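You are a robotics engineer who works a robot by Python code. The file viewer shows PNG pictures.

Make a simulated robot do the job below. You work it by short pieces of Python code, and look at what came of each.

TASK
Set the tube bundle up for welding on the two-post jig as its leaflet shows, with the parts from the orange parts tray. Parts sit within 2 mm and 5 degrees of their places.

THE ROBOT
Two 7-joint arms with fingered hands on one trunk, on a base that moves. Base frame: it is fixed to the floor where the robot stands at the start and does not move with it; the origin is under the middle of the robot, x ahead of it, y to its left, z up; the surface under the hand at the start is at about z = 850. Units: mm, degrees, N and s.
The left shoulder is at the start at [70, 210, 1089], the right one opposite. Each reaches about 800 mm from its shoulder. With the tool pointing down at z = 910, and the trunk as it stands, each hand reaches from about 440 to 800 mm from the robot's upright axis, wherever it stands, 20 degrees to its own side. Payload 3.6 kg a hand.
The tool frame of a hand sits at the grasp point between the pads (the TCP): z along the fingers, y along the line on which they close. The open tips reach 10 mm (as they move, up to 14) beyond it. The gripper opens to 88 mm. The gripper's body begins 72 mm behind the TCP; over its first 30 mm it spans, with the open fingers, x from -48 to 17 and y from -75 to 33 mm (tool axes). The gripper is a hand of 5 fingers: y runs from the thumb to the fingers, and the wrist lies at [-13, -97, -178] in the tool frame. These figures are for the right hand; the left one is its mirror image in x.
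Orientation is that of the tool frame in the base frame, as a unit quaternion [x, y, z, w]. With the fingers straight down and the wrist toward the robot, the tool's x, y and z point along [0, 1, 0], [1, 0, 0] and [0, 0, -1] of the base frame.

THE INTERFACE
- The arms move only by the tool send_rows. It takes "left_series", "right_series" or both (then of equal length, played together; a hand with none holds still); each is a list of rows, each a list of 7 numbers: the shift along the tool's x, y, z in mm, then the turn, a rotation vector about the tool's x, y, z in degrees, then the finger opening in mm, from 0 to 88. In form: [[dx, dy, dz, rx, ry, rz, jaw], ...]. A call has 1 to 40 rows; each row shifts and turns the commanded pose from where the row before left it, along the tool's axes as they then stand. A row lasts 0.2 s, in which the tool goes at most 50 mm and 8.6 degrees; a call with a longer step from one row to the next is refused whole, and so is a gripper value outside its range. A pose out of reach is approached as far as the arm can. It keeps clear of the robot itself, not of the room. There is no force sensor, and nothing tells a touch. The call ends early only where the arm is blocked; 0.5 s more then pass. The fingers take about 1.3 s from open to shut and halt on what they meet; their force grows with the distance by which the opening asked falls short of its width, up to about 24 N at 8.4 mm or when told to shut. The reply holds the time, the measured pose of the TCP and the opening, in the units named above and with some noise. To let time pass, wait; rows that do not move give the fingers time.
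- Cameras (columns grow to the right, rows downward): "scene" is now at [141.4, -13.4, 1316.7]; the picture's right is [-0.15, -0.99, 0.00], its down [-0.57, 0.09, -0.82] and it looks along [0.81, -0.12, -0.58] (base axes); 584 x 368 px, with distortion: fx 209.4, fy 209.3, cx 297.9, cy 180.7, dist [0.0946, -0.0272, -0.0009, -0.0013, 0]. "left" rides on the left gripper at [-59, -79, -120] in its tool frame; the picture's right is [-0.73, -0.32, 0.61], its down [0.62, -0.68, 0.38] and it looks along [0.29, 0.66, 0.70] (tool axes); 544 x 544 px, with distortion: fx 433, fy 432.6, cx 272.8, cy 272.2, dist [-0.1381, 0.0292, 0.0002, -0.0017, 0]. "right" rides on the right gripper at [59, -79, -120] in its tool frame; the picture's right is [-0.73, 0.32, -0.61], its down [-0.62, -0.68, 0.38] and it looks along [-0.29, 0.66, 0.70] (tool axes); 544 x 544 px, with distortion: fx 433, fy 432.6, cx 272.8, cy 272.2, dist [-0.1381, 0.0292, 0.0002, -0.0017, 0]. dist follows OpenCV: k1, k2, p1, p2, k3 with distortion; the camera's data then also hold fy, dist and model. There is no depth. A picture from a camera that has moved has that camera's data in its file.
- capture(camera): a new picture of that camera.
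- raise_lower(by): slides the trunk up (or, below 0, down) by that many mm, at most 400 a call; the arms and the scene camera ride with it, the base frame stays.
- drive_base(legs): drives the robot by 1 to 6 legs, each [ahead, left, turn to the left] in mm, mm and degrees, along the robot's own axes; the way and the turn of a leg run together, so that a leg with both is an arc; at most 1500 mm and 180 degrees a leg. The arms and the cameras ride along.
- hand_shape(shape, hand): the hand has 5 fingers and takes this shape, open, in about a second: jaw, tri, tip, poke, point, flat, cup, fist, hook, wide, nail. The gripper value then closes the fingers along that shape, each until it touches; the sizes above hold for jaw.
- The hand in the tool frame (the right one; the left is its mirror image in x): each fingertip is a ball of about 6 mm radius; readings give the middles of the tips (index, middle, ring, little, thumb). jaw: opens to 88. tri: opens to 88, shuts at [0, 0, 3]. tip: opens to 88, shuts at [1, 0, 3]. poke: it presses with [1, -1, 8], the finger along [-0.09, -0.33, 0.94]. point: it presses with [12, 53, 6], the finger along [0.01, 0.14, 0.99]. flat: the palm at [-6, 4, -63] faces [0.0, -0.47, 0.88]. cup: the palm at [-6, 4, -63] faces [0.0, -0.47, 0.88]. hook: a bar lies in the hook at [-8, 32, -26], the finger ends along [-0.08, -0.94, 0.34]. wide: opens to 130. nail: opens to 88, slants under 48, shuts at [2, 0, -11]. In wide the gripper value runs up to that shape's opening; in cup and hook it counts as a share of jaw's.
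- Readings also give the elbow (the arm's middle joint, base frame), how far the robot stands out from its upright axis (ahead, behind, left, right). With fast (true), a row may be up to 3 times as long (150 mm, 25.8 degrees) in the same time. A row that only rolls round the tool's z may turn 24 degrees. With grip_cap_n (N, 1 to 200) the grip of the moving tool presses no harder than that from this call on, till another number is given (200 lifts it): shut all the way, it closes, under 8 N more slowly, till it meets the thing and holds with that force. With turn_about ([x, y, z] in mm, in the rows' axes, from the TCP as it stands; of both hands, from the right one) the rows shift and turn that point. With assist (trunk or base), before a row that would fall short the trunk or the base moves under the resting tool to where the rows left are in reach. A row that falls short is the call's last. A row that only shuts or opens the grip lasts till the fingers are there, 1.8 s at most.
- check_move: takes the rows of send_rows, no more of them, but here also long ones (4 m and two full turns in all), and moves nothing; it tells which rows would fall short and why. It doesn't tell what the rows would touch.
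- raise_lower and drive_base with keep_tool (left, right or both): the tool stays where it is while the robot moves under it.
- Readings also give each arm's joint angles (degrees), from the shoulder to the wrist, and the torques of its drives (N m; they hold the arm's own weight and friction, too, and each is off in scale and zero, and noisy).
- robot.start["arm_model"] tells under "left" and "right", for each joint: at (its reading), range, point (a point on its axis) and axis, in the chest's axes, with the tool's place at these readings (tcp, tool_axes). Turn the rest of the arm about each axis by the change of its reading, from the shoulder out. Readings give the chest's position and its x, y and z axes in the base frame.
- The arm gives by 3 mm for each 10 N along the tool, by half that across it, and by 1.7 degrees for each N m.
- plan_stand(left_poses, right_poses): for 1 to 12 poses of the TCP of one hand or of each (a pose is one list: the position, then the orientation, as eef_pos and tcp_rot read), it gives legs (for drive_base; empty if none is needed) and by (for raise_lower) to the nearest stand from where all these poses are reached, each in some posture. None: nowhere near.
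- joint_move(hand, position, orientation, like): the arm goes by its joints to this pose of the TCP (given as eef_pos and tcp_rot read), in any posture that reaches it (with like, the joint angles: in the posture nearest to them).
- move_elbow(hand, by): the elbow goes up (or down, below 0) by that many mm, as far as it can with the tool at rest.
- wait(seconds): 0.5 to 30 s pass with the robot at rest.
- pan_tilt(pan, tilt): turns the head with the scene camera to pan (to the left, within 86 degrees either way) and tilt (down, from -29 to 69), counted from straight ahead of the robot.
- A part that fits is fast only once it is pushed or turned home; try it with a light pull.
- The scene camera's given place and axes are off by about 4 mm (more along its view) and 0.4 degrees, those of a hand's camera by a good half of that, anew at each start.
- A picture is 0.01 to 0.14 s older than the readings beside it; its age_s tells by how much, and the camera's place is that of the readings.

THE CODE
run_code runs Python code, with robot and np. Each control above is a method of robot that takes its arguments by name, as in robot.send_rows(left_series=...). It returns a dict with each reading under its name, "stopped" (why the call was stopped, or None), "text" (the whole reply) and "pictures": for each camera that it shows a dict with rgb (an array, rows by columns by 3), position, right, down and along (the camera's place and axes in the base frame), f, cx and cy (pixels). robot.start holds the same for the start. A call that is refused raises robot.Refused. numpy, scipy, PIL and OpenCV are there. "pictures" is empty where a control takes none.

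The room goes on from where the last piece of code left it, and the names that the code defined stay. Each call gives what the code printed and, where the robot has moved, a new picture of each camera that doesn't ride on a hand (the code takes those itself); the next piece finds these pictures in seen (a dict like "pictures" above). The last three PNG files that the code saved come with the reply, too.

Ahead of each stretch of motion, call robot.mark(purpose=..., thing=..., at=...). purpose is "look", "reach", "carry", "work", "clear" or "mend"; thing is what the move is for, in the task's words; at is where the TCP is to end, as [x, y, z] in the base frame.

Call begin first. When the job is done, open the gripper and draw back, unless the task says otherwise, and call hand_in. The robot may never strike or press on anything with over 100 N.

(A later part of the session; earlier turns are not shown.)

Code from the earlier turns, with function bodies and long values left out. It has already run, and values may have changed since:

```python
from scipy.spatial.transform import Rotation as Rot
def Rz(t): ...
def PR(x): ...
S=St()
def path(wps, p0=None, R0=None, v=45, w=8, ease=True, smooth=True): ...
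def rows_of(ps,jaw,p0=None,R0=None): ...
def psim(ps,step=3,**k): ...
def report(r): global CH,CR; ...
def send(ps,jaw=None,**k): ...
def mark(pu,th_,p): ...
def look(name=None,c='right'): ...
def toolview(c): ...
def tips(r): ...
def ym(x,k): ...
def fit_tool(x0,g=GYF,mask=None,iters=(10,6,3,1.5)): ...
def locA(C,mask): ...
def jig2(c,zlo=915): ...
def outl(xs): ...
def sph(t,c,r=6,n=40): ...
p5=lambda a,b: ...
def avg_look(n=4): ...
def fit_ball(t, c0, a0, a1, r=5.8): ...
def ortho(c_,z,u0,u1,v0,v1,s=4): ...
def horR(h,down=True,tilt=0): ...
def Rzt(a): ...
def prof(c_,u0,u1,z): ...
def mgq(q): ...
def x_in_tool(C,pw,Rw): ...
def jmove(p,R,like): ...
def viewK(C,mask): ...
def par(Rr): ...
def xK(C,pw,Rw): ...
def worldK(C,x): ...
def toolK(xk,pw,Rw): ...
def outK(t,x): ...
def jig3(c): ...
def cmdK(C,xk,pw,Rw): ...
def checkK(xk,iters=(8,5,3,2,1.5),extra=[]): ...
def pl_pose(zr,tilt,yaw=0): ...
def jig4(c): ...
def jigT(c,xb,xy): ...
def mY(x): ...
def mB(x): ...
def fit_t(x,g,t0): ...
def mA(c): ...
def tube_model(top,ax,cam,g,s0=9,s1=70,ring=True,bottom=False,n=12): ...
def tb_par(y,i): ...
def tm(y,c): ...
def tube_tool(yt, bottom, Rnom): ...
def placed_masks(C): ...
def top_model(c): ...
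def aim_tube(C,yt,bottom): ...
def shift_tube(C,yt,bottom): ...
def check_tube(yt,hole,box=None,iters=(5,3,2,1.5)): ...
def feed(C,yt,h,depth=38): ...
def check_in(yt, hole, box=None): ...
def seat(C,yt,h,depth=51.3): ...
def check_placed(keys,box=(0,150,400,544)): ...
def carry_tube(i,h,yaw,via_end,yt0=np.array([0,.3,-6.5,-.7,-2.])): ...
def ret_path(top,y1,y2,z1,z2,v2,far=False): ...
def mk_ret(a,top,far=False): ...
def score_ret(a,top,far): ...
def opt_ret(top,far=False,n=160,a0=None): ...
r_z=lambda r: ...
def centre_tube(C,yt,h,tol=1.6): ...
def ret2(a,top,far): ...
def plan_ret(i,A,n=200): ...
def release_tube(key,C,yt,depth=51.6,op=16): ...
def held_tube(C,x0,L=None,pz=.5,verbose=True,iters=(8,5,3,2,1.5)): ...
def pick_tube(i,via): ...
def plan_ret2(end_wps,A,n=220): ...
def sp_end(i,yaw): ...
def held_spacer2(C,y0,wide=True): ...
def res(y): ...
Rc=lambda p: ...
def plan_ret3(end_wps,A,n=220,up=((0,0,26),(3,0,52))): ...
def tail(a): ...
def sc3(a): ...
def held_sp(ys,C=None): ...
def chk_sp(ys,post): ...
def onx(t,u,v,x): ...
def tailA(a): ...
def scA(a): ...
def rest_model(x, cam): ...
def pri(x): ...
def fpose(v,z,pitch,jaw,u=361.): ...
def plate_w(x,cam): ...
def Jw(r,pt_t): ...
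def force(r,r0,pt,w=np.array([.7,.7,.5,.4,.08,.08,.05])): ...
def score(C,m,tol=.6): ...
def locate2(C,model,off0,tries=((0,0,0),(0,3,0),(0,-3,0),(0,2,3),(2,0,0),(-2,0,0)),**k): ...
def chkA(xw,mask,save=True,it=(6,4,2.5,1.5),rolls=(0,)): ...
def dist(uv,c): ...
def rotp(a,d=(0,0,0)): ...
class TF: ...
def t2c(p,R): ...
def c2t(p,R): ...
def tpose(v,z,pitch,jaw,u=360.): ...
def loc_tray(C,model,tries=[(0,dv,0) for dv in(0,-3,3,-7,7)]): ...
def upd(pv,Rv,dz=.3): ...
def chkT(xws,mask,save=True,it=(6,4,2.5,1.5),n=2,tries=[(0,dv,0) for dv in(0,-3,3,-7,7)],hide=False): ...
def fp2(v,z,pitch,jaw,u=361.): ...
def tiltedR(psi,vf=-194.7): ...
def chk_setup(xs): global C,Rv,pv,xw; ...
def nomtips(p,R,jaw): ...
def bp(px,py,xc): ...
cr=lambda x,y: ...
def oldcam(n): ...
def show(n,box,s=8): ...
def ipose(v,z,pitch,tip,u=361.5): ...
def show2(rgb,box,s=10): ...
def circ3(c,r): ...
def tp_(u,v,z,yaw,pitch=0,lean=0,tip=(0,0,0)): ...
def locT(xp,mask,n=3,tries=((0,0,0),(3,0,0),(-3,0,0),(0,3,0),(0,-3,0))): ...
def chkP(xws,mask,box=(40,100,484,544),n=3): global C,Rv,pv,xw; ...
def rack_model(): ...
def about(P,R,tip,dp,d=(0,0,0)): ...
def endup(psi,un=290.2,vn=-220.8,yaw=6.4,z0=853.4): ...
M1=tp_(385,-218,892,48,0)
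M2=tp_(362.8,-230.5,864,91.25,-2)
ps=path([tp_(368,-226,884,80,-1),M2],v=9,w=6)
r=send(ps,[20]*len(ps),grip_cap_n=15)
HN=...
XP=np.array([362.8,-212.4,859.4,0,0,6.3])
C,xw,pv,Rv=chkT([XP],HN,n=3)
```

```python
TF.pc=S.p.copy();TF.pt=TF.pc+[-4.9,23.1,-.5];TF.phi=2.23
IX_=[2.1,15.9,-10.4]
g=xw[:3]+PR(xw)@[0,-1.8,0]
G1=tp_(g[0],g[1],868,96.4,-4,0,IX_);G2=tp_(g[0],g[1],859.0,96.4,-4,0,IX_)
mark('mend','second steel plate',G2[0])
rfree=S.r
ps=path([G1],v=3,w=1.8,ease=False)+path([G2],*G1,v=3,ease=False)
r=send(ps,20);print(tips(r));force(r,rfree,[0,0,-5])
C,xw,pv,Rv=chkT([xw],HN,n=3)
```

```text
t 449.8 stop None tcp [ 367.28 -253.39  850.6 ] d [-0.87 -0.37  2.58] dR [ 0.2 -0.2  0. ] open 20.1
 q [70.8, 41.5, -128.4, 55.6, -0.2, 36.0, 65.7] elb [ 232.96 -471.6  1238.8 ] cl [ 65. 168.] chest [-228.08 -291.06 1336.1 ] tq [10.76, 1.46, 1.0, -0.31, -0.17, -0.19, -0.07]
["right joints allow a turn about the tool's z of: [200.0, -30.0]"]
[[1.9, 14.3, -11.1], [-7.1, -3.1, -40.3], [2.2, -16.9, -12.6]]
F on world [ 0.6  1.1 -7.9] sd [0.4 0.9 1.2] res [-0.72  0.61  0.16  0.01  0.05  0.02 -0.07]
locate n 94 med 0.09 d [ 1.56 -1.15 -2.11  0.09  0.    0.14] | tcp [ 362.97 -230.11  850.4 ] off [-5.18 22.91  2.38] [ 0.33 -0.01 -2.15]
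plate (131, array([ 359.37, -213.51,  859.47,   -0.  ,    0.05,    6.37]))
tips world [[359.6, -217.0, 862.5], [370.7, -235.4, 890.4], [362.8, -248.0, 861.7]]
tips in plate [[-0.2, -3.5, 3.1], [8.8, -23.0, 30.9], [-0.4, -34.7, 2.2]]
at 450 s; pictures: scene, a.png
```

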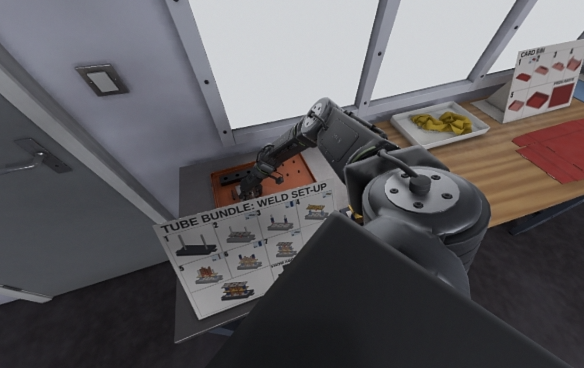

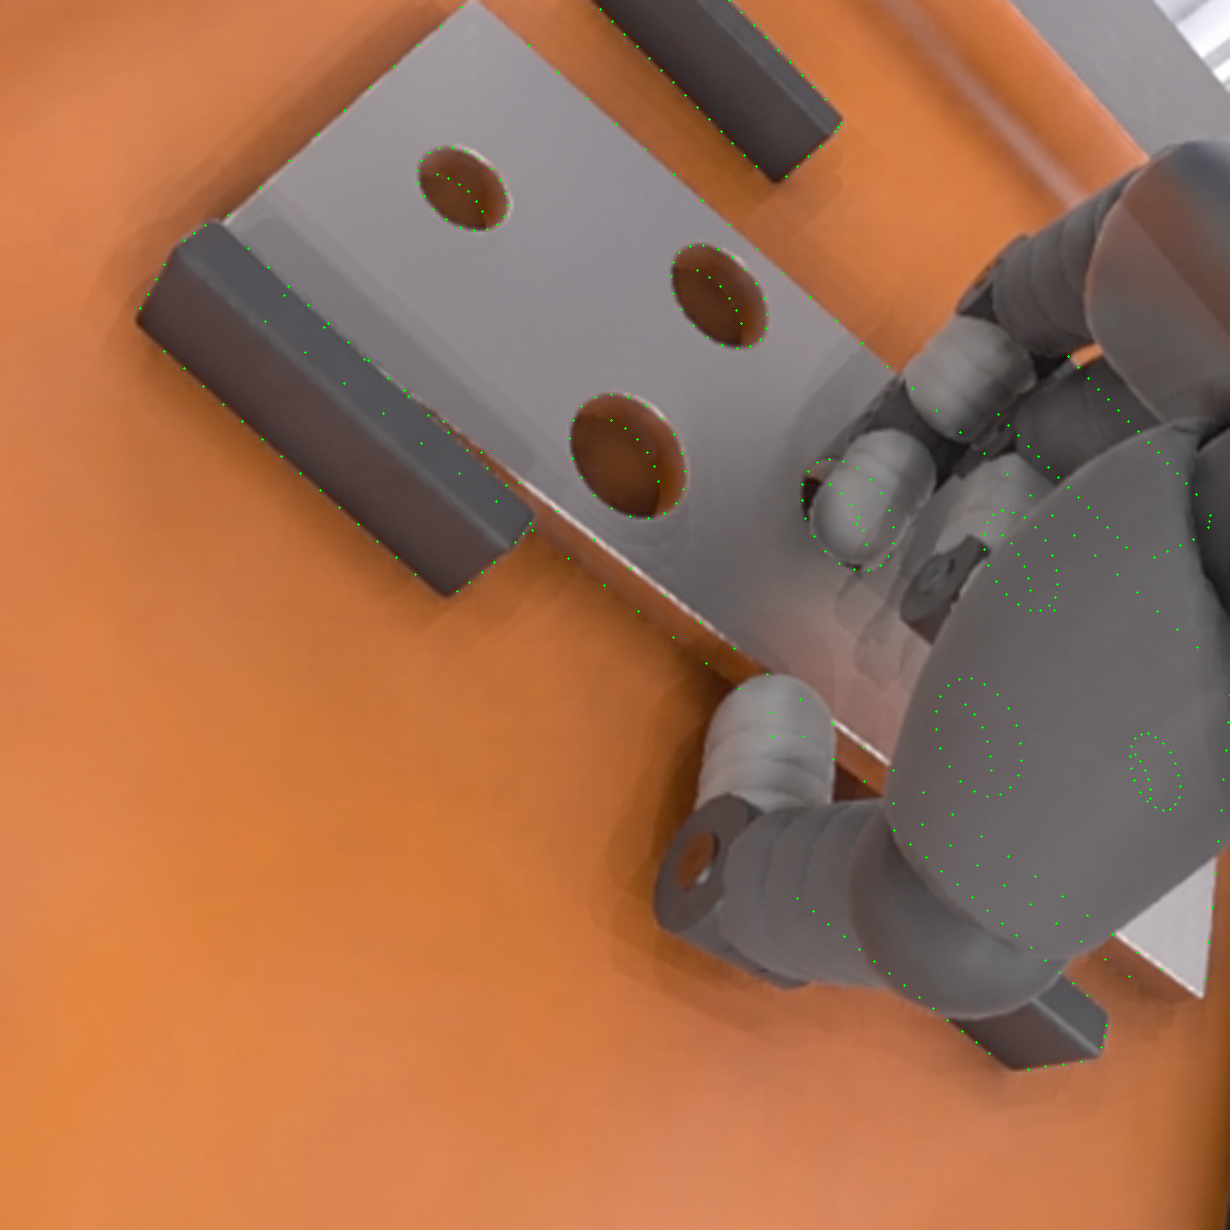

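```python
q1=about(S.p,S.R,IX_,-2,[0,0,0]);q2=about(S.p,S.R,IX_,-4,[0,0,0])
r=send([q1,q2],[20,20],grip_cap_n=5);print(tips(r));force(r,rfree,[0,0,-5])
C,xw,pv,Rv=chkT([xw],HN,n=3,save=False)
r=send([q2,q2],[0,0],grip_cap_n=5);print(tips(r));force(r,rfree,[0,0,-5])
C,xw,pv,Rv=chkT([xw,xw+[0,-2,0,0,0,0]],HN,n=3)
```

```text
t 450.7 stop None tcp [ 368.24 -254.73  848.6 ] d [ 0.22 -2.54  1.61] dR [-0.4 -0.4  0.1] open 21.1
 q [67.9, 42.2, -124.7, 53.4, 1.7, 38.9, 62.1] elb [ 227.51 -476.02 1228.1 ] cl [ 57. 173.] chest [-227.83 -289.83 1334.2 ] tq [9.2, 0.34, 1.34, 0.55, 0.11, 0.13, -0.06]
["right joints allow a turn about the tool's z of: [210.0, -30.0]"]
[[1.5, 16.5, -9.8], [-7.1, -3.1, -40.3], [1.8, -15.8, -12.9]]
F on world [-0.9  3.5 -8. ] sd [0.4 0.9 1.1] res [-2.22  1.26  0.01 -0.21  0.18  0.04 -0.11]
locate n 94 med 0.1 d [ 1.42 -0.33 -3.45  0.11 -0.01  0.07] | tcp [ 363.04 -230.94  849.7 ] off [-4.98 21.25  2.71] [-0.25 -0.19 -2.12]
plate (135, array([ 359.4 , -213.6 ,  859.43,    0.03,    0.08,    6.37]))
tips world [[359.8, -216.2, 861.6], [371.0, -238.6, 889.2], [363.2, -248.4, 860.4]]
tips in plate [[0.1, -2.6, 2.2], [8.7, -26.1, 29.8], [-0.1, -35.0, 0.9]]
t 452.1 stop None tcp [ 368.44 -253.72  849.8 ] d [ 0.42 -1.53  2.81] dR [-0.4 -0.4  0.1] open 17.7
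 q [67.8, 42.2, -124.6, 53.4, 1.7, 38.9, 62.0] elb [ 227.51 -476.02 1228.1 ] cl [ 57. 171.] chest [-228.56 -289.6  1336.7 ] tq [10.36, 0.31, 1.08, 0.81, 0.03, 0.18, 0.0]
["right joints allow a turn about the tool's z of: [210.0, -30.0]"]
[[2.1, 14.2, -11.0], [-6.2, -2.5, -46.2], [2.2, -14.2, -13.5]]
F on world [-1.3  2.9 -7.3] sd [0.4 0.9 1.1] res [-1.11  0.95 -0.18  0.07  0.11  0.01 -0.07]
locate n 94 med 0.11 d [ 1.5  -0.25 -2.71  0.05 -0.    0.19] | tcp [ 363.37 -230.5   849.2 ] off [-4.65 21.69  2.21] [-0.2  -0.22 -2.16]
plate (133, array([ 359.4 , -213.57,  859.43,    0.12,    0.04,    6.35]))
tips world [[359.8, -218.2, 862.0], [370.4, -238.5, 894.7], [362.9, -246.5, 860.6]]
tips in plate [[-0.1, -4.7, 2.6], [8.1, -25.9, 35.3], [-0.1, -33.2, 1.3]]
at 452 s; pictures: scene, a.png
```

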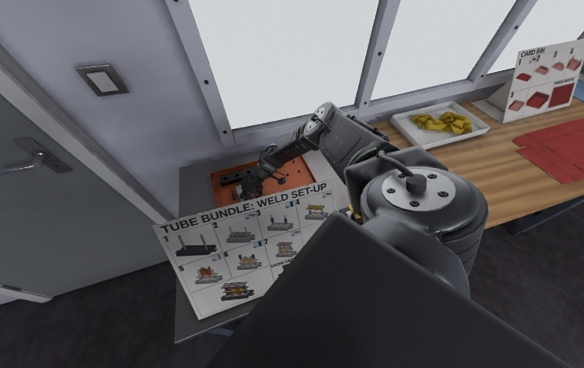

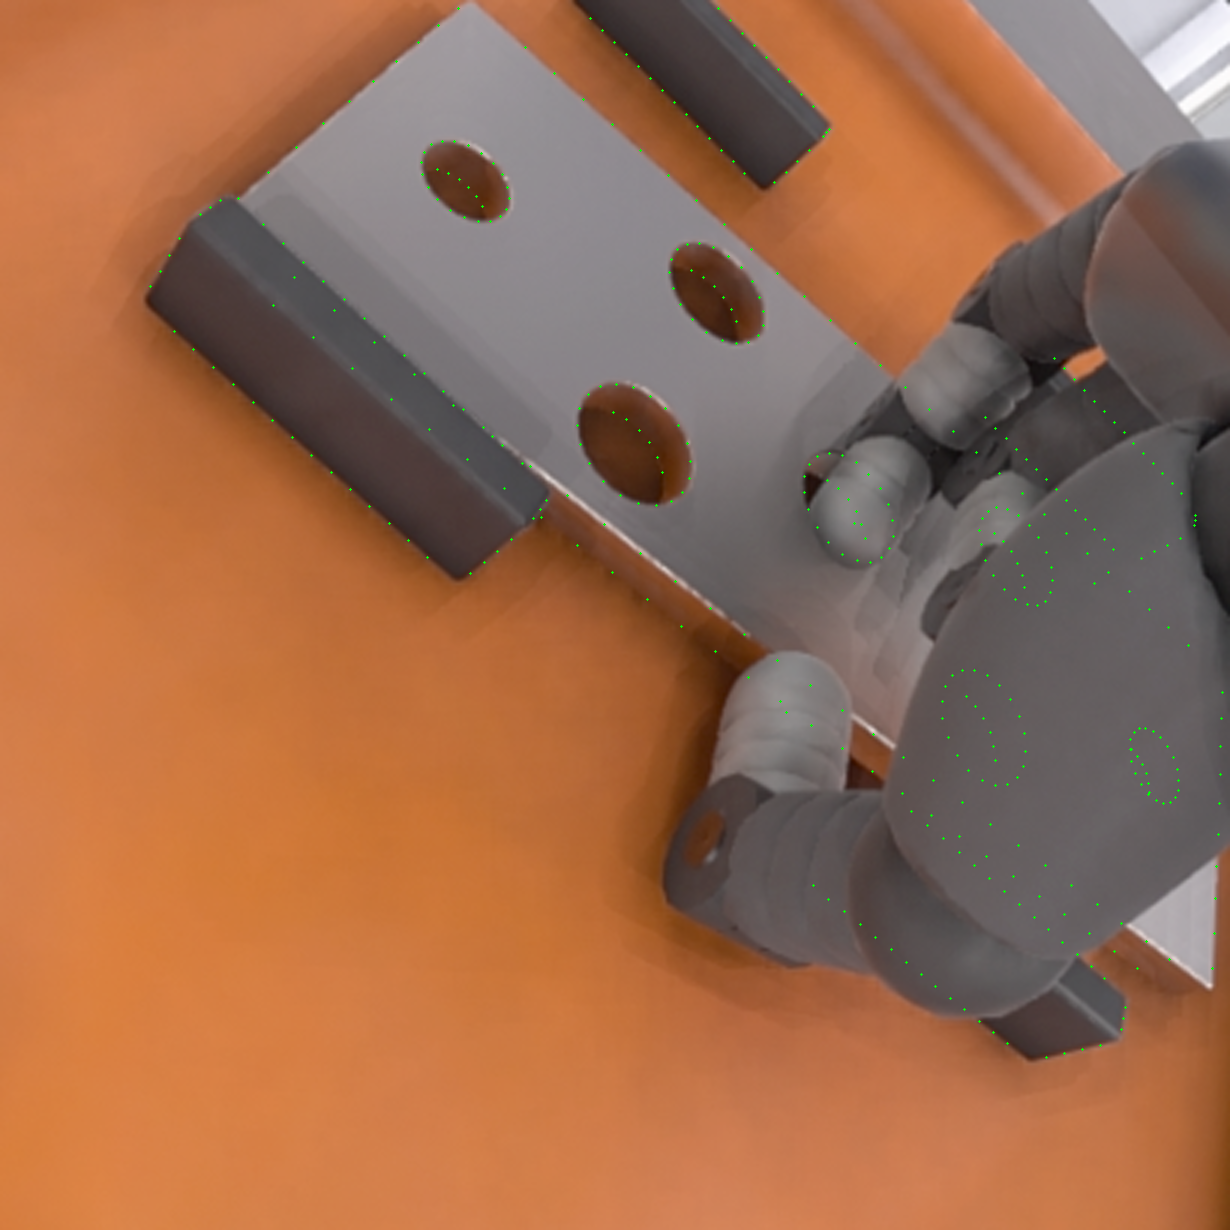

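```python
r=send([q2,q2,q2],[0,0,0],grip_cap_n=12);print(tips(r));force(r,rfree,[0,0,-5])
C,xw,pv,Rv=chkT([xw,xw+[0,-2,0,0,0,0]],HN,n=3)
```

```text
t 452.9 stop None tcp [ 368.65 -253.63  850.  ] d [ 0.62 -1.44  3.01] dR [-0.4 -0.3 -0. ] open 16.7
 q [67.8, 42.3, -124.6, 53.4, 1.8, 38.9, 62.0] elb [ 227.51 -476.02 1228.1 ] cl [ 57. 172.] chest [-228.56 -289.6  1336.7 ] tq [9.25, 0.4, 1.14, 0.84, -0.02, 0.19, -0.05]
["right joints allow a turn about the tool's z of: [210.0, -30.0]"]
[[3.2, 14.5, -9.9], [-7.8, -3.1, -48.9], [2.2, -14.2, -13.5]]
F on world [-1.5  3.  -8.2] sd [0.4 0.9 1.1] res [-1.72  1.17  0.13 -0.03  0.13  0.04 -0.11]
locate n 94 med 0.11 d [ 1.82 -0.24 -2.73  0.06 -0.02  0.2 ] | tcp [ 363.54 -230.42  849.39] off [-4.48 21.76  2.41] [-0.16 -0.19 -2.22]
plate (133, array([ 359.39, -213.57,  859.43,    0.16,   -0.  ,    6.35]))
tips world [[358.9, -217.8, 861.2], [372.2, -239.2, 897.4], [363.1, -246.5, 860.8]]
tips in plate [[-1.0, -4.2, 1.7], [9.9, -26.8, 38.1], [0.0, -33.1, 1.5]]
at 453 s; pictures: scene, a.png
```

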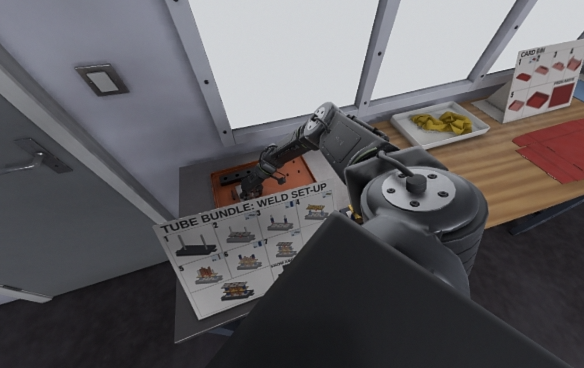

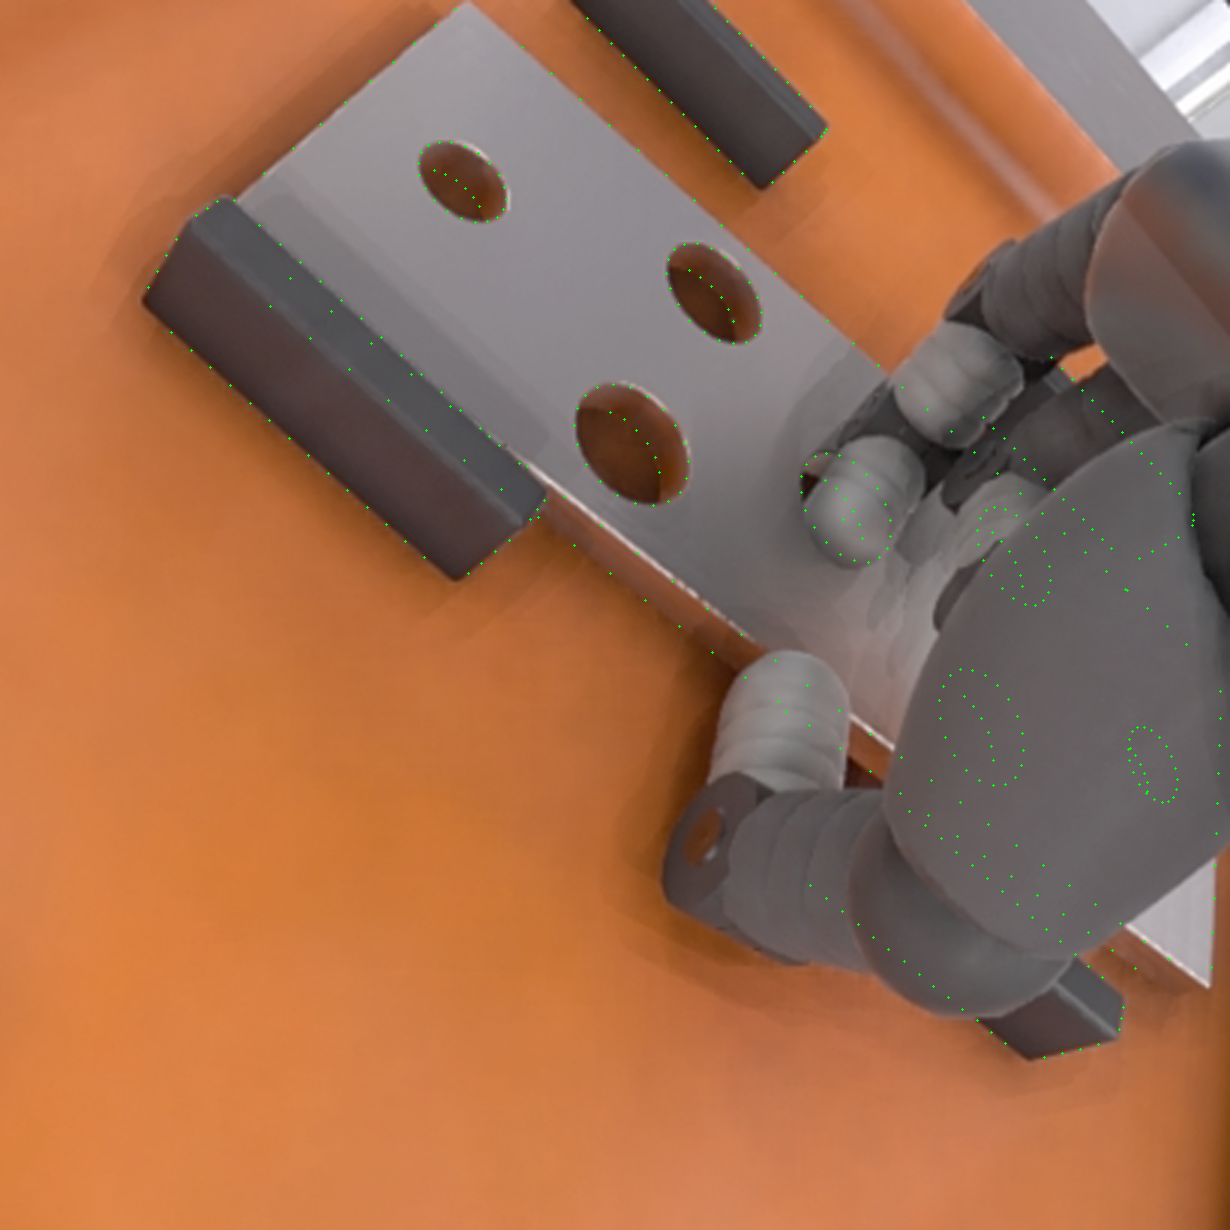

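```python
r=send([q2,q2],[0,0],grip_cap_n=22);print(tips(r))
C,xw,pv,Rv=chkT([xw],HN,n=2,save=False)
ptool=Rv.T@(xw[:3]+PR(xw)@[0,27.05,-6]-pv);print(ptool)
P0,R0_=S.p+[0,0,3.4],S.R.copy();piv=P0+R0_@ptool;ax_=R0_[:,0].copy()
mark('mend','second steel plate',rotp(5)[0])
r=send([(S.p+[0,0,1.6],R0_),(S.p+[0,0,3.0],R0_),rotp(.7),rotp(2),rotp(3.5),rotp(5)],[0]*6,grip_cap_n=22);print(tips(r));force(r,rfree,[0,0,-5])
xflat=xw.copy()
def edgeup(psi,x0=None):
    x0=xflat if x0 is None else x0
    e=x0[:3]+PR(x0)@[0,27.05,-6];x=np.array([0,0,0,-psi,0,x0[5]],float);x[:3]=e-PR(x)@[0,27.05,-6];return x
print(edgeup(5))
C,xw,pv,Rv=chkT([edgeup(0),edgeup(2.5),edgeup(5)],HN,n=3)
```

```text
t 453.7 stop None tcp [ 369.9  -253.39  849.6 ] d [ 1.88 -1.2   2.61] dR [-0.3 -0.4  0.1] open 15.4
 q [67.8, 42.3, -124.6, 53.4, 1.8, 38.9, 62.0] elb [ 227.51 -476.02 1228.1 ] cl [ 58. 172.] chest [-228.15 -289.43 1336.7 ] tq [9.26, 0.55, 0.71, 1.63, -0.23, 0.28, -0.02]
["right joints allow a turn about the tool's z of: [210.0, -30.0]"]
[[4.5, 12.8, -10.6], [-7.8, -3.1, -48.9], [2.8, -13.2, -13.1]]
locate n 94 med 0.11 d [ 2.4   0.06 -2.64  0.11  0.03  0.1 ] | tcp [ 364.22 -230.18  849.73] off [-3.8  22.    2.74] [-0.12 -0.17 -2.26]
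plate (132, array([ 359.38, -213.56,  859.41,    0.1 ,    0.02,    6.32]))
tips world [[358.5, -219.5, 862.0], [372.9, -239.0, 897.8], [363.1, -245.3, 860.9]]
tips in plate [[-1.6, -5.8, 2.6], [10.6, -26.7, 38.4], [0.2, -31.9, 1.5]]
[ 2.93 44.21  2.33]
t 455.4 stop None tcp [ 366.62 -252.31  852.4 ] d [-1.43  0.05 -1.85] dR [ 0.2  0.1 -0.1] open 13.0
 q [72.4, 41.7, -129.9, 57.5, -1.4, 34.6, 67.7] elb [ 232.38 -472.29 1243.4 ] cl [ 69. 167.] chest [-226.18 -288.34 1333.8 ] tq [16.94, 1.7, 2.2, -0.44, 0.28, 0.3, 0.1]
["right joints allow a turn about the tool's z of: [200.0, -30.0]"]
[[4.5, 12.8, -10.6], [-7.8, -3.1, -48.9], [3.2, -13.6, -11.7]]
F on world [ 0.4 -0.3  2.6] sd [0.4 0.9 1.2] res [ 1.12 -0.11 -0.72  0.44 -0.01 -0.03  0.01]
[ 359.31 -212.93  861.79   -5.      0.      6.32]
locate n 92 med 0.09 d [ 1.21 -3.18  5.32  0.1   0.11  0.09] | tcp [ 363.01 -229.8   852.58] off [-5.04 22.55 -1.67] [ 0.26  0.1  -2.32]
plate (146, array([ 357.61, -213.06,  860.39,   -1.89,   -0.1 ,    7.72]))
tips world [[357.2, -218.2, 863.9], [371.5, -234.8, 901.2], [361.4, -244.3, 863.5]]
tips in plate [[-1.1, -5.1, 3.3], [10.9, -24.7, 40.0], [-0.4, -31.6, 2.1]]
at 455 s; pictures: scene, a.png
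```

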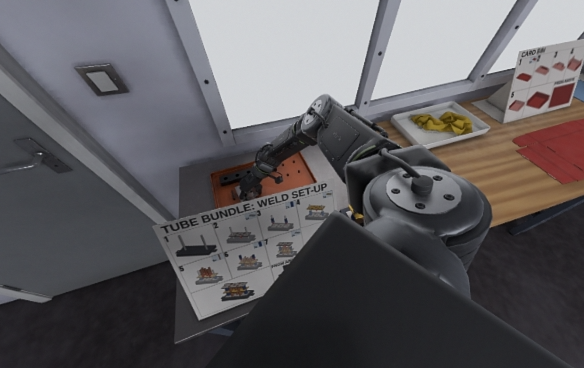

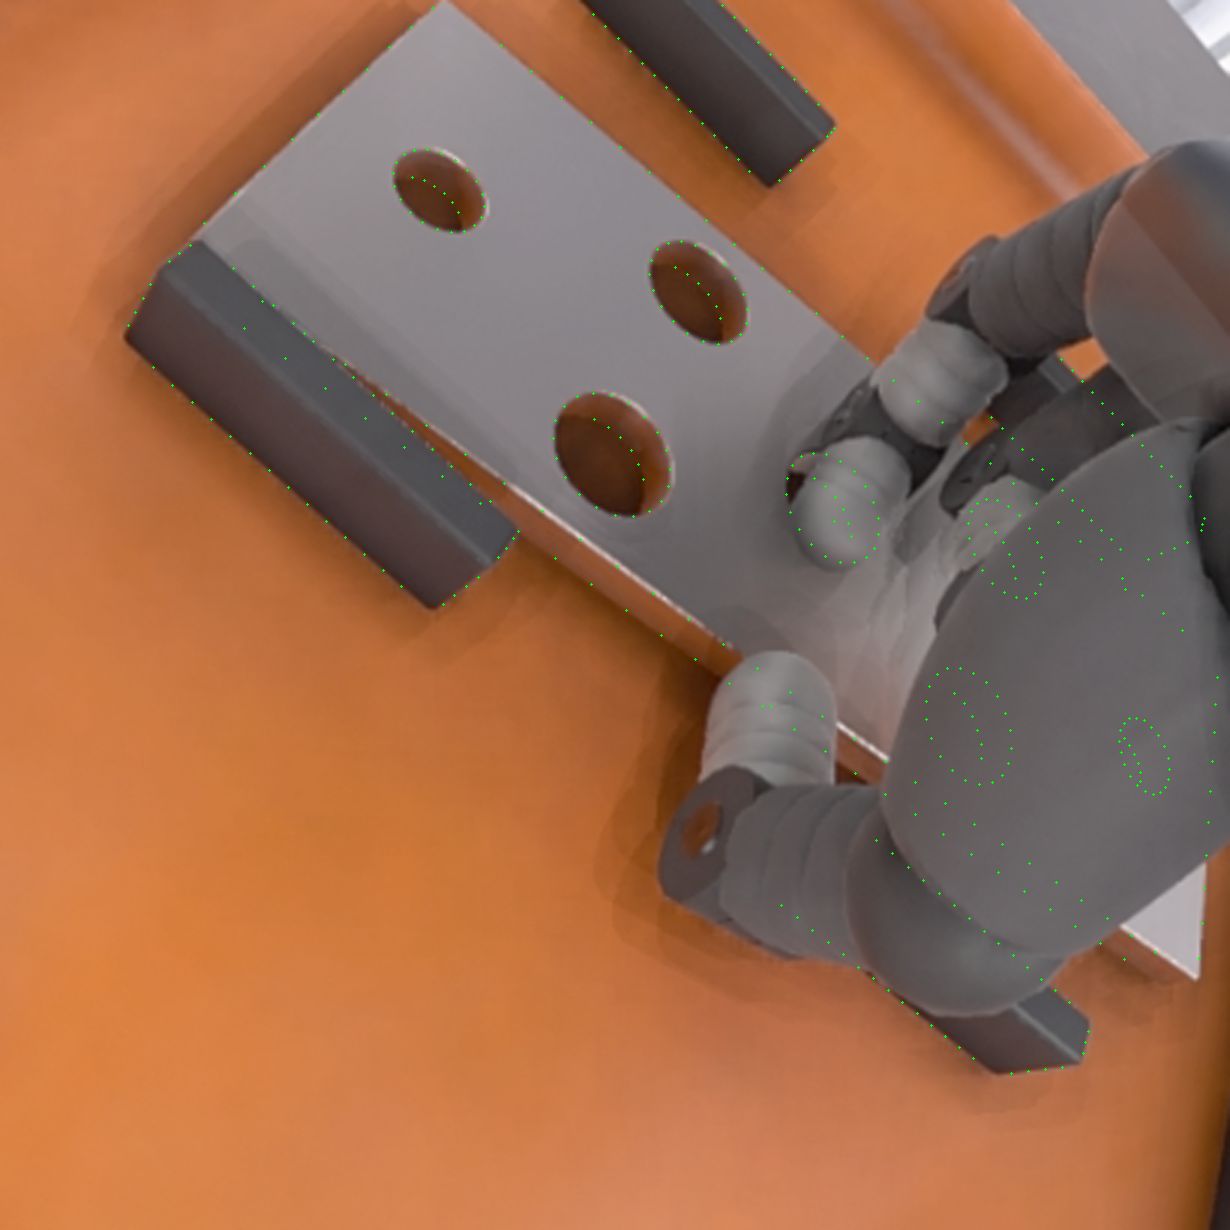

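```python
mark('mend','second steel plate',rotp(12)[0])
r=send([rotp(a,np.array([0,0,dz])) for a,dz in [(6.5,.2),(8.5,.5),(10.5,.7),(12,.8)]],[0]*4,grip_cap_n=22);print(tips(r));force(r,rfree,[0,0,-5])
xflat=np.array([357.6,-213.1,859.4,0,0,7.7])
C,xw,pv,Rv=chkT([edgeup(0),edgeup(3),edgeup(6),edgeup(9)],HN,n=3)
```

```text
t 456.7 stop None tcp [ 368.87 -253.82  859.2 ] d [ 0.88 -1.8  -1.24] dR [ 0.  -0.2 -0.1] open 12.6
 q [75.8, 41.1, -131.2, 61.4, -16.3, 30.1, 82.8] elb [ 234.61 -465.79 1259.4 ] cl [ 81. 158.] chest [-225.81 -289.31 1335.9 ] tq [17.49, 0.48, 2.34, -0.19, 0.31, 0.18, 0.09]
["right joints allow a turn about the tool's z of: [190.0, -40.0]"]
[[3.8, 12.9, -9.2], [-7.8, -3.1, -48.9], [2.9, -13.9, -11.7]]
F on world [0.5 1.1 2. ] sd [0.4 0.8 1.3] res [ 1.53 -0.6  -0.96  0.49 -0.04 -0.02  0.  ]
locate n 96 med 0.14 d [-1.95  1.84 -0.09  0.22  0.26  0.11] | tcp [ 363.21 -230.25  858.74] off [-4.78 21.77 -1.7 ] [ 0.36 -0.21 -2.37]
plate (162, array([ 357.43, -212.77,  864.02,   -9.42,   -0.15,    9.19]))
tips world [[357.9, -217.3, 867.1], [370.7, -229.4, 907.8], [361.7, -243.6, 871.3]]
tips in plate [[-0.2, -5.0, 2.3], [10.6, -25.4, 40.1], [-0.7, -31.9, 2.1]]
at 457 s; pictures: scene, a.png
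```

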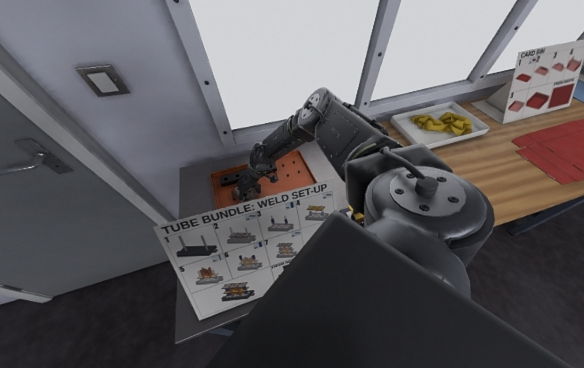

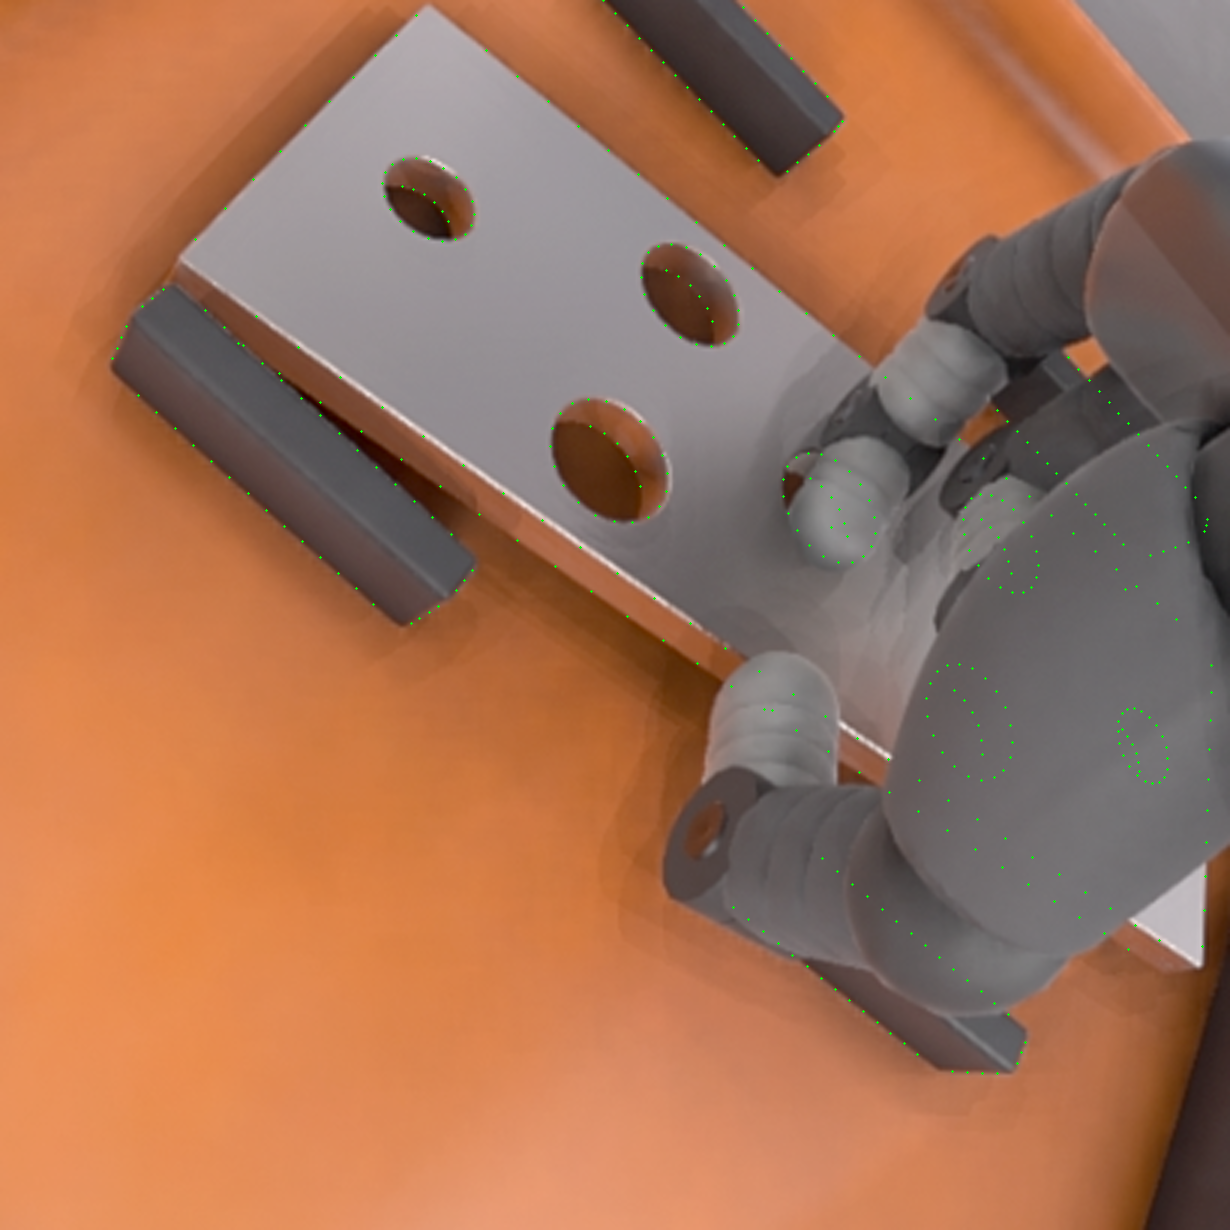

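```python
def corners(x):
    return np.array([x[:3]+PR(x)@[a,b,-6] for a,b in [(-75,-27.05),(75,-27.05),(-75,27.05),(75,27.05)]]).round(1).tolist()
print(corners(xw))
def rigid(P,R,c,axis,a,yaw=0,d=(0,0,0),cy=None):
    # turn pose about point c (command frame) by a around axis, then yaw about cy, then shift
    Q=Rot.from_rotvec(np.array(axis)*np.radians(a)).as_matrix();p=c+Q@(P-c);R2=Q@R
    cy=p if cy is None else cy;Z=Rz(np.radians(yaw));return cy+Z@(p-cy)+np.array(d,float),Z@R2
def tocmd(x):  # point in tray frame -> command frame, by the latest picture
    return S.p+S.R@(Rv.T@(np.array(x,float)-pv))
cpiv=tocmd(xw[:3]+PR(xw)@[0,27.05,-6]);axp=S.R@(Rv.T@(PR(xw)@[-1,0,0]))
P0,R0_=S.p.copy(),S.R.copy();print(cpiv,axp)
ps=[rigid(P0,R0_,cpiv,axp,10.5*s,-3*s,(0,1.5*min(1,2*s),0),cy=cpiv) for s in (.12,.3,.5,.7,.88,1)]
mark('mend','second steel plate',ps[-1][0])
r=send(ps,[0]*len(ps),grip_cap_n=22);print(tips(r));force(r,rfree,[0,0,-5])
xflat=np.array([357.4,-212.5,859.4,0,0,7.])
C,xw,pv,Rv=chkT([edgeup(0),edgeup(17),edgeup(20),edgeup(20)+[0,0,0,0,0,2]],HN,n=3);print(corners(xw))
```

```text
[[287.8, -252.1, 862.3], [435.9, -228.1, 862.7], [279.3, -199.4, 853.5], [427.4, -175.4, 853.9]]
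[ 356.36 -209.65  855.14] [-0.98 -0.2   0.  ]
t 458.5 stop None tcp [ 364.4  -250.29  866.3 ] d [-1.13 -0.9  -2.04] dR [0.2 0.1 0.2] open 12.2
 q [83.6, 36.8, -139.9, 67.3, -33.7, 25.5, 108.7] elb [ 245.24 -441.5  1284.5 ] cl [ 95. 138.] chest [-225.98 -289.82 1335.5 ] tq [17.12, -0.32, 3.2, -1.01, 0.17, 0.03, -0.02]
["right joints allow a turn about the tool's z of: [10.0, -40.0]"]
[[3.8, 12.9, -9.2], [-7.8, -3.1, -48.9], [3.3, -14.0, -12.2]]
F on world [1.1 0.9 2.6] sd [0.4 0.7 1.4] res [ 0.74 -1.63 -0.14  0.11 -0.07  0.04 -0.09]
locate n 100 med 0.24 d [-2.04  0.85  0.03  0.46  0.35  0.1 ] | tcp [ 359.89 -226.36  867.1 ] off [-5.64 23.03 -1.24] [ 0.79  0.23 -2.02]
plate (160, array([ 354.82, -207.85,  868.69,  -19.81,   -0.15,    5.31]))
tips world [[355.1, -211.9, 873.0], [366.8, -217.3, 915.4], [357.2, -237.3, 882.2]]
tips in plate [[-0.1, -5.3, 2.6], [11.2, -25.8, 40.3], [-0.4, -32.4, 2.8]]
[[282.7, -242.2, 872.0], [432.0, -228.2, 872.4], [278.0, -191.5, 853.7], [427.4, -177.6, 854.1]]
at 459 s; pictures: scene, a.png
```

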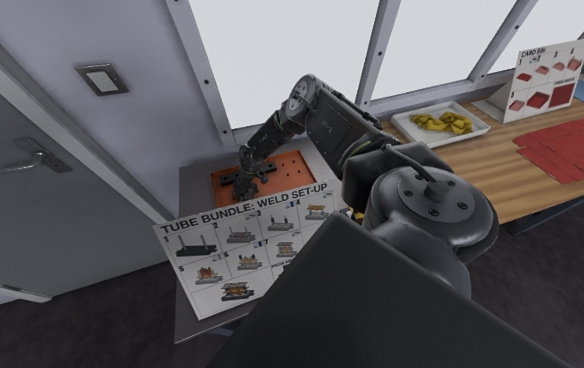

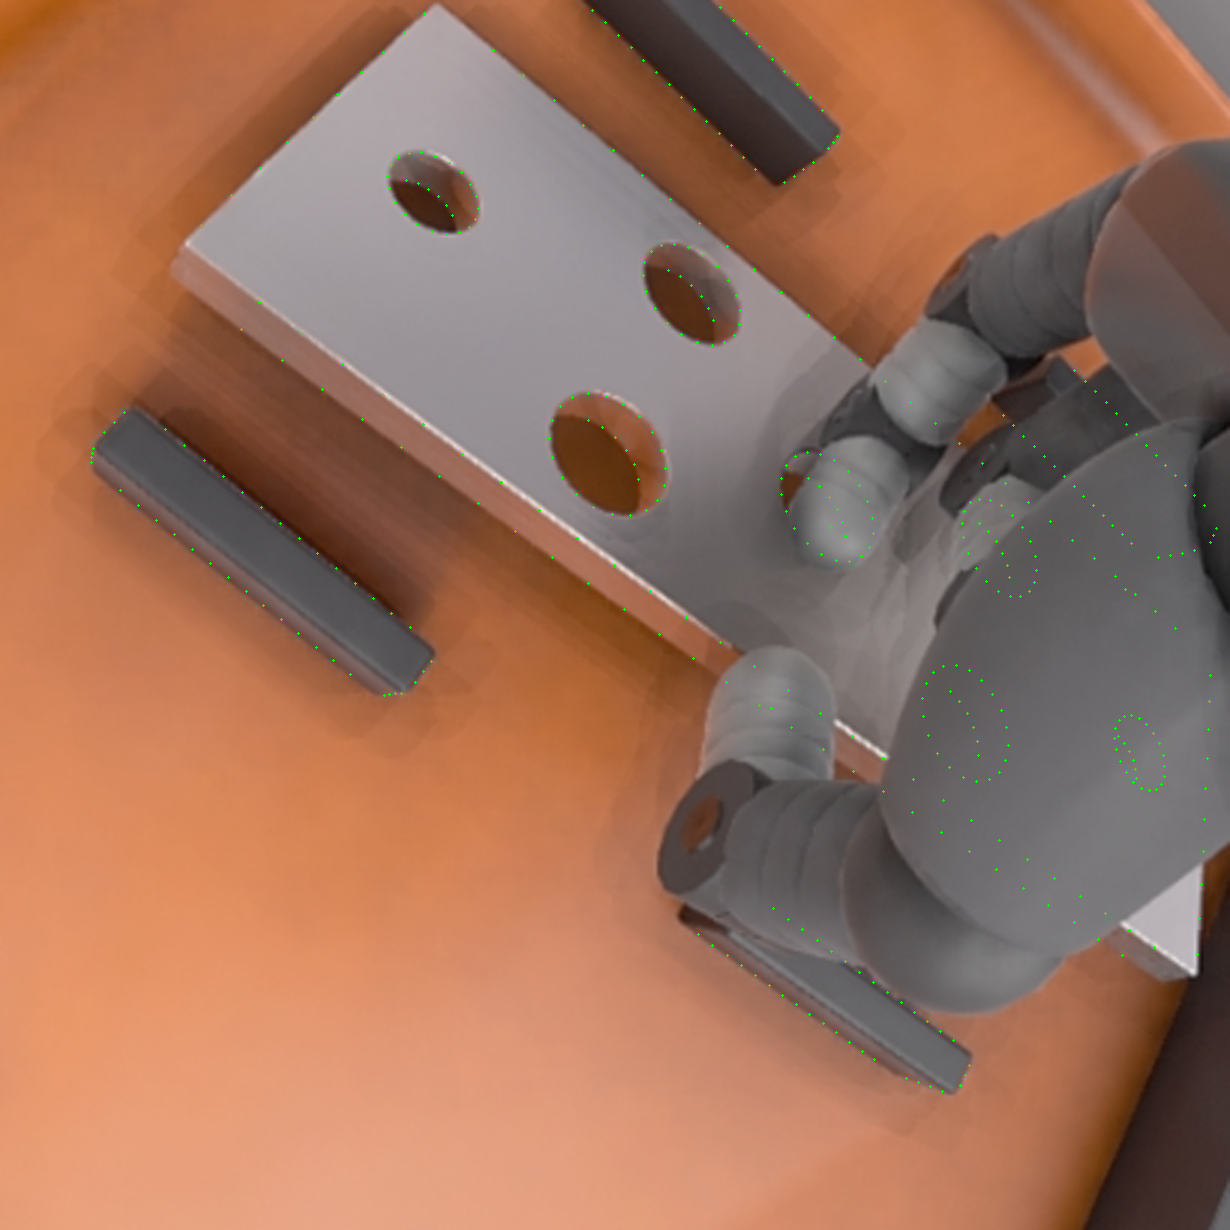

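```python
cc=tocmd(xw[:3]);P0,R0_=S.p.copy(),S.R.copy()
dv=Rz(np.radians(2.1+1.2))@[0,-27.,0]
ss=np.cumsum([.5,1,1,1,1,1,1,1,.5]);ss/=ss[-1]
ps=[rigid(P0,R0_,cc,[1,0,0],0,-3.8*min(1,1.4*s),dv*s,cy=cc) for s in ss]
mark('mend','second steel plate',ps[-1][0])
print(robot.check_move(right_series=rows_of(ps,0))['text'].split('\n')[0])
r=send(ps,[0]*len(ps),grip_cap_n=22);print(tips(r));force(r,rfree,[0,0,-5])
g0=xw+[.5,-26,0,0,0,-3.8]
C,xw,pv,Rv=chkT([g0,g0+[0,3,0,0,0,0],g0+[0,1,0,0,0,2],g0+[0,1,0,0,0,-2],g0+[0,6,-1,2,0,0]],HN,n=3);print(corners(xw))
```

```text
every row is in reach
t 460.8 stop None tcp [ 365.57 -276.59  867.7 ] d [-0.29  0.1  -0.64] dR [0.2 0.2 0.3] open 10.9
 q [79.2, 44.9, -129.1, 70.7, -52.1, 27.2, 120.7] elb [ 240.29 -479.66 1276.3 ] cl [ 88. 135.] chest [-226.32 -289.14 1335.9 ] tq [14.05, 1.51, 2.55, -0.34, -0.1, 0.14, -0.05]
["right joints allow a turn about the tool's z of: [10.0, -50.0]"]
[[4.8, 13.6, -9.3], [-7.8, -3.1, -48.9], [3.9, -13.0, -11.4]]
F on world [ 1.3  0.  -2.6] sd [0.4 0.6 1.5] res [ 0.12 -0.17  0.68  0.67 -0.1   0.03 -0.08]
locate n 57 med 0.11 d [-1.94  0.73 -1.75 -0.09  0.02  0.37] | tcp [ 358.7  -252.98  868.09] off [-7.16 23.7  -0.26] [ 0.27  0.21 -2.31]
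plate (158, array([ 353.49, -233.76,  868.43,  -19.63,    0.  ,    2.14]))
tips world [[354.0, -237.5, 873.7], [366.3, -244.0, 916.3], [354.6, -262.8, 882.3]]
tips in plate [[0.3, -5.3, 3.7], [12.4, -26.2, 41.5], [0.1, -32.0, 3.3]]
[[279.6, -264.0, 871.9], [429.5, -258.4, 871.9], [277.7, -213.1, 853.7], [427.6, -207.5, 853.7]]
at 461 s; pictures: scene, a.png
```

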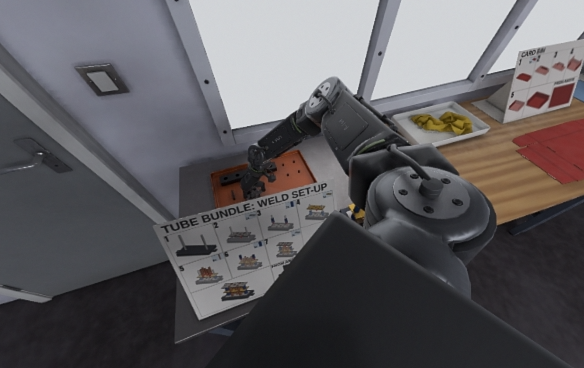

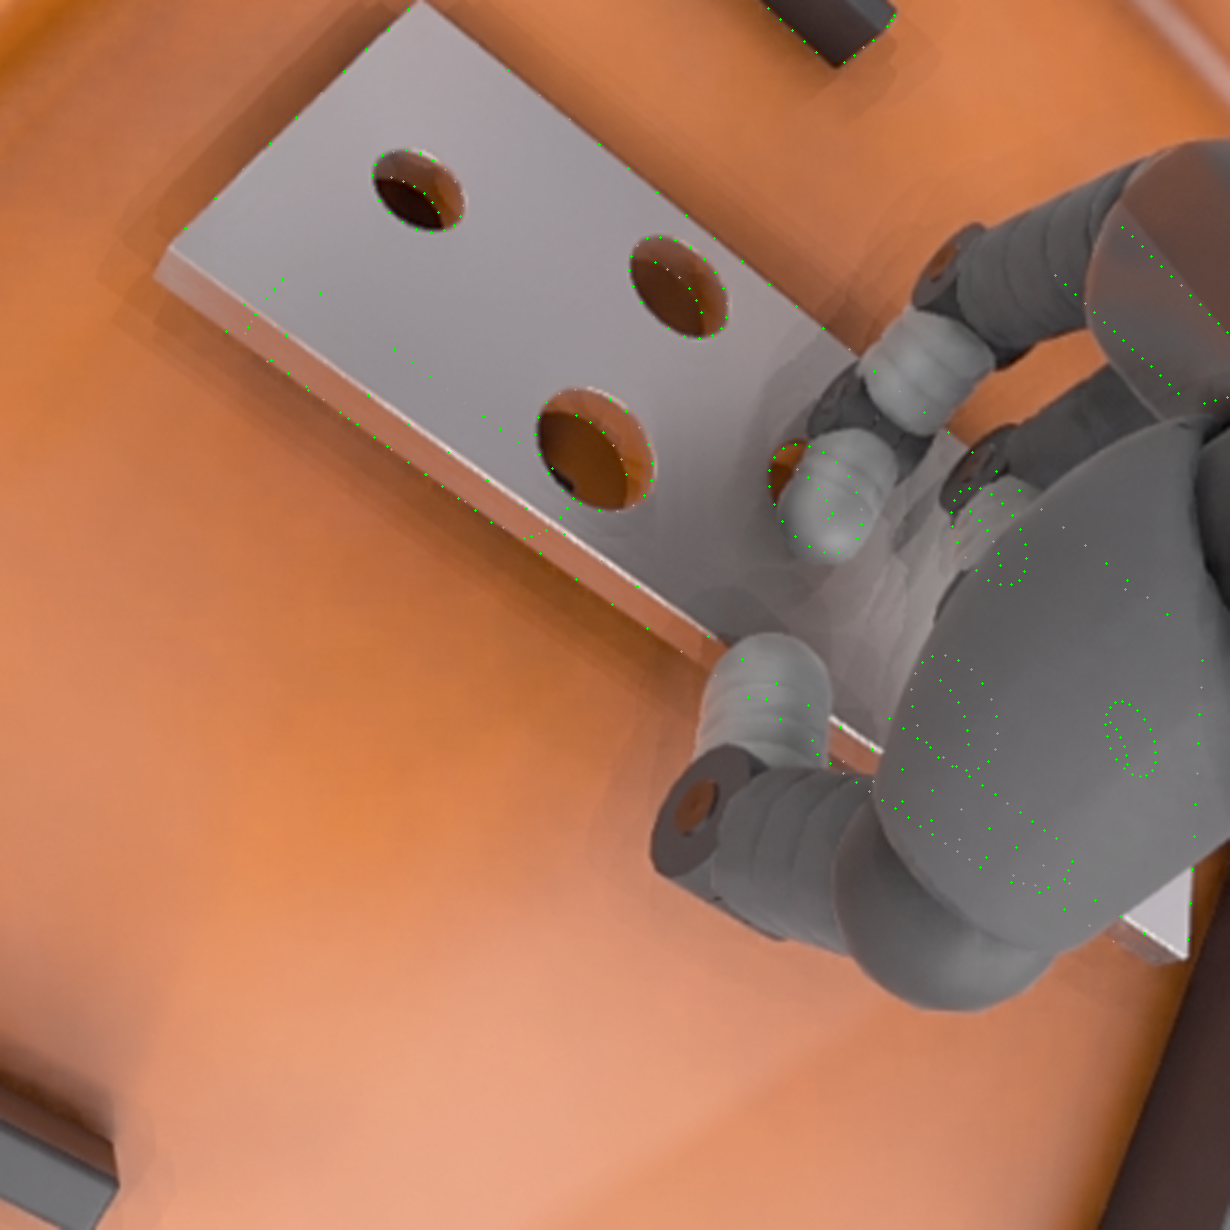

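```python
def onrail(s,psi,yaw=1.2,u=353.5,dz=0):
    x=np.array([0,0,0,-psi,0,yaw],float);x[:3]=np.array([u,-253.5+(u-353.5)*.0205+2.73,866.68+dz])-PR(x)@[0,-s,-6];return x
def hand_for(x):
    # commanded pose that puts the held plate at x (tray frame), from the latest picture
    Q=PR(x)@PR(xw).T;pt=x[:3]+Q@(pv-xw[:3]);Rt=Q@Rv
    Z=Rz(np.radians(TF.phi));return S.p+Z@(pt-pv),Z@Rt@Rv.T@Z.T@S.R
print(onrail(16.5,18),xw)
seq=[(16,18.6,2.0,-.3),(13.5,18,1.8,-1),(11,16.5,1.6,-1.3),(9,14.5,1.4,-1.3),(7.3,12,1.2,-1.3),(5.7,9.5,1.2,-1.3),(4.2,7,1.2,-1.3),(2.8,4.7,1.2,-1.3),(1.5,2.7,1.2,-1.3),(.4,1.2,1.2,-1.3),(0,.5,1.2,-1.3)]
ps=[hand_for(onrail(s,p_,y_,dz=dz)) for s,p_,y_,dz in seq]
print([np.round(p-S.p,1).tolist() for p,_ in ps])
mark('mend','second steel plate',ps[-1][0])
print(robot.check_move(right_series=rows_of(ps,0))['text'].split('\n')[0])
r=send(ps,[0]*len(ps),grip_cap_n=22);print(tips(r));force(r,rfree,[0,0,-5])
C,xw,pv,Rv=chkT([onrail(0,0),onrail(3,5),onrail(3,0),onrail(-3,0),onrail(6,10),onrail(8,21),onrail(12,19.5)],HN,n=3);print(corners(xw))
```

```text
[ 353.13 -233.23  867.29  -18.      0.      1.2 ] [ 353.49 -233.76  868.43  -19.63    0.      2.14]
[[-0.6, 0.0, -1.8], [-0.5, -2.4, -1.8], [-0.3, -4.8, -1.5], [-0.2, -6.8, -1.2], [-0.2, -8.5, -1.3], [-0.1, -10.1, -1.5], [0.0, -11.7, -1.8], [0.1, -13.1, -2.3], [0.2, -14.4, -2.8], [0.3, -15.5, -3.2], [0.3, -15.9, -3.4]]
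every row is in reach
t 463.5 stop None tcp [ 365.27 -290.23  867.4 ] d [-0.87  2.31  2.44] dR [0.3 0.1 0.2] open 13.6
 q [58.6, 55.3, -100.7, 66.9, -32.0, 32.5, 86.8] elb [ 207.66 -544.42 1227.4 ] cl [ 47. 149.] chest [-227.72 -287.69 1334.6 ] tq [7.49, 4.56, 0.8, -1.04, -0.49, 0.17, -0.14]
["right joints allow a turn about the tool's z of: [210.0, -50.0]"]
[[1.2, 15.3, -9.2], [-7.8, -3.1, -48.9], [5.8, -12.1, -13.3]]
F on world [-0.1 -2.7 -7.4] sd [0.4 0.9 1.2] res [-3.17  1.98  1.46  0.69  0.1  -0.01 -0.14]
locate n 61 med 0.09 d [ 1.49 -2.16 -0.31  0.17  0.08  0.14] | tcp [ 359.34 -267.35  866.8 ] off [-6.8  25.19  1.84] [ 0.51  0.22 -2.08]
plate (35, array([ 355.84, -242.89,  869.3 ,  -21.17,   -2.15,   -0.8 ]))
tips world [[358.5, -252.9, 877.3], [367.4, -275.0, 915.2], [353.4, -280.5, 879.0]]
tips in plate [[3.1, -12.2, 3.8], [13.5, -46.2, 30.8], [-1.8, -38.6, -4.5]]
[[280.5, -269.8, 870.7], [430.4, -270.8, 876.2], [281.6, -219.3, 851.2], [431.5, -220.4, 856.7]]
at 464 s; pictures: scene, a.png
```

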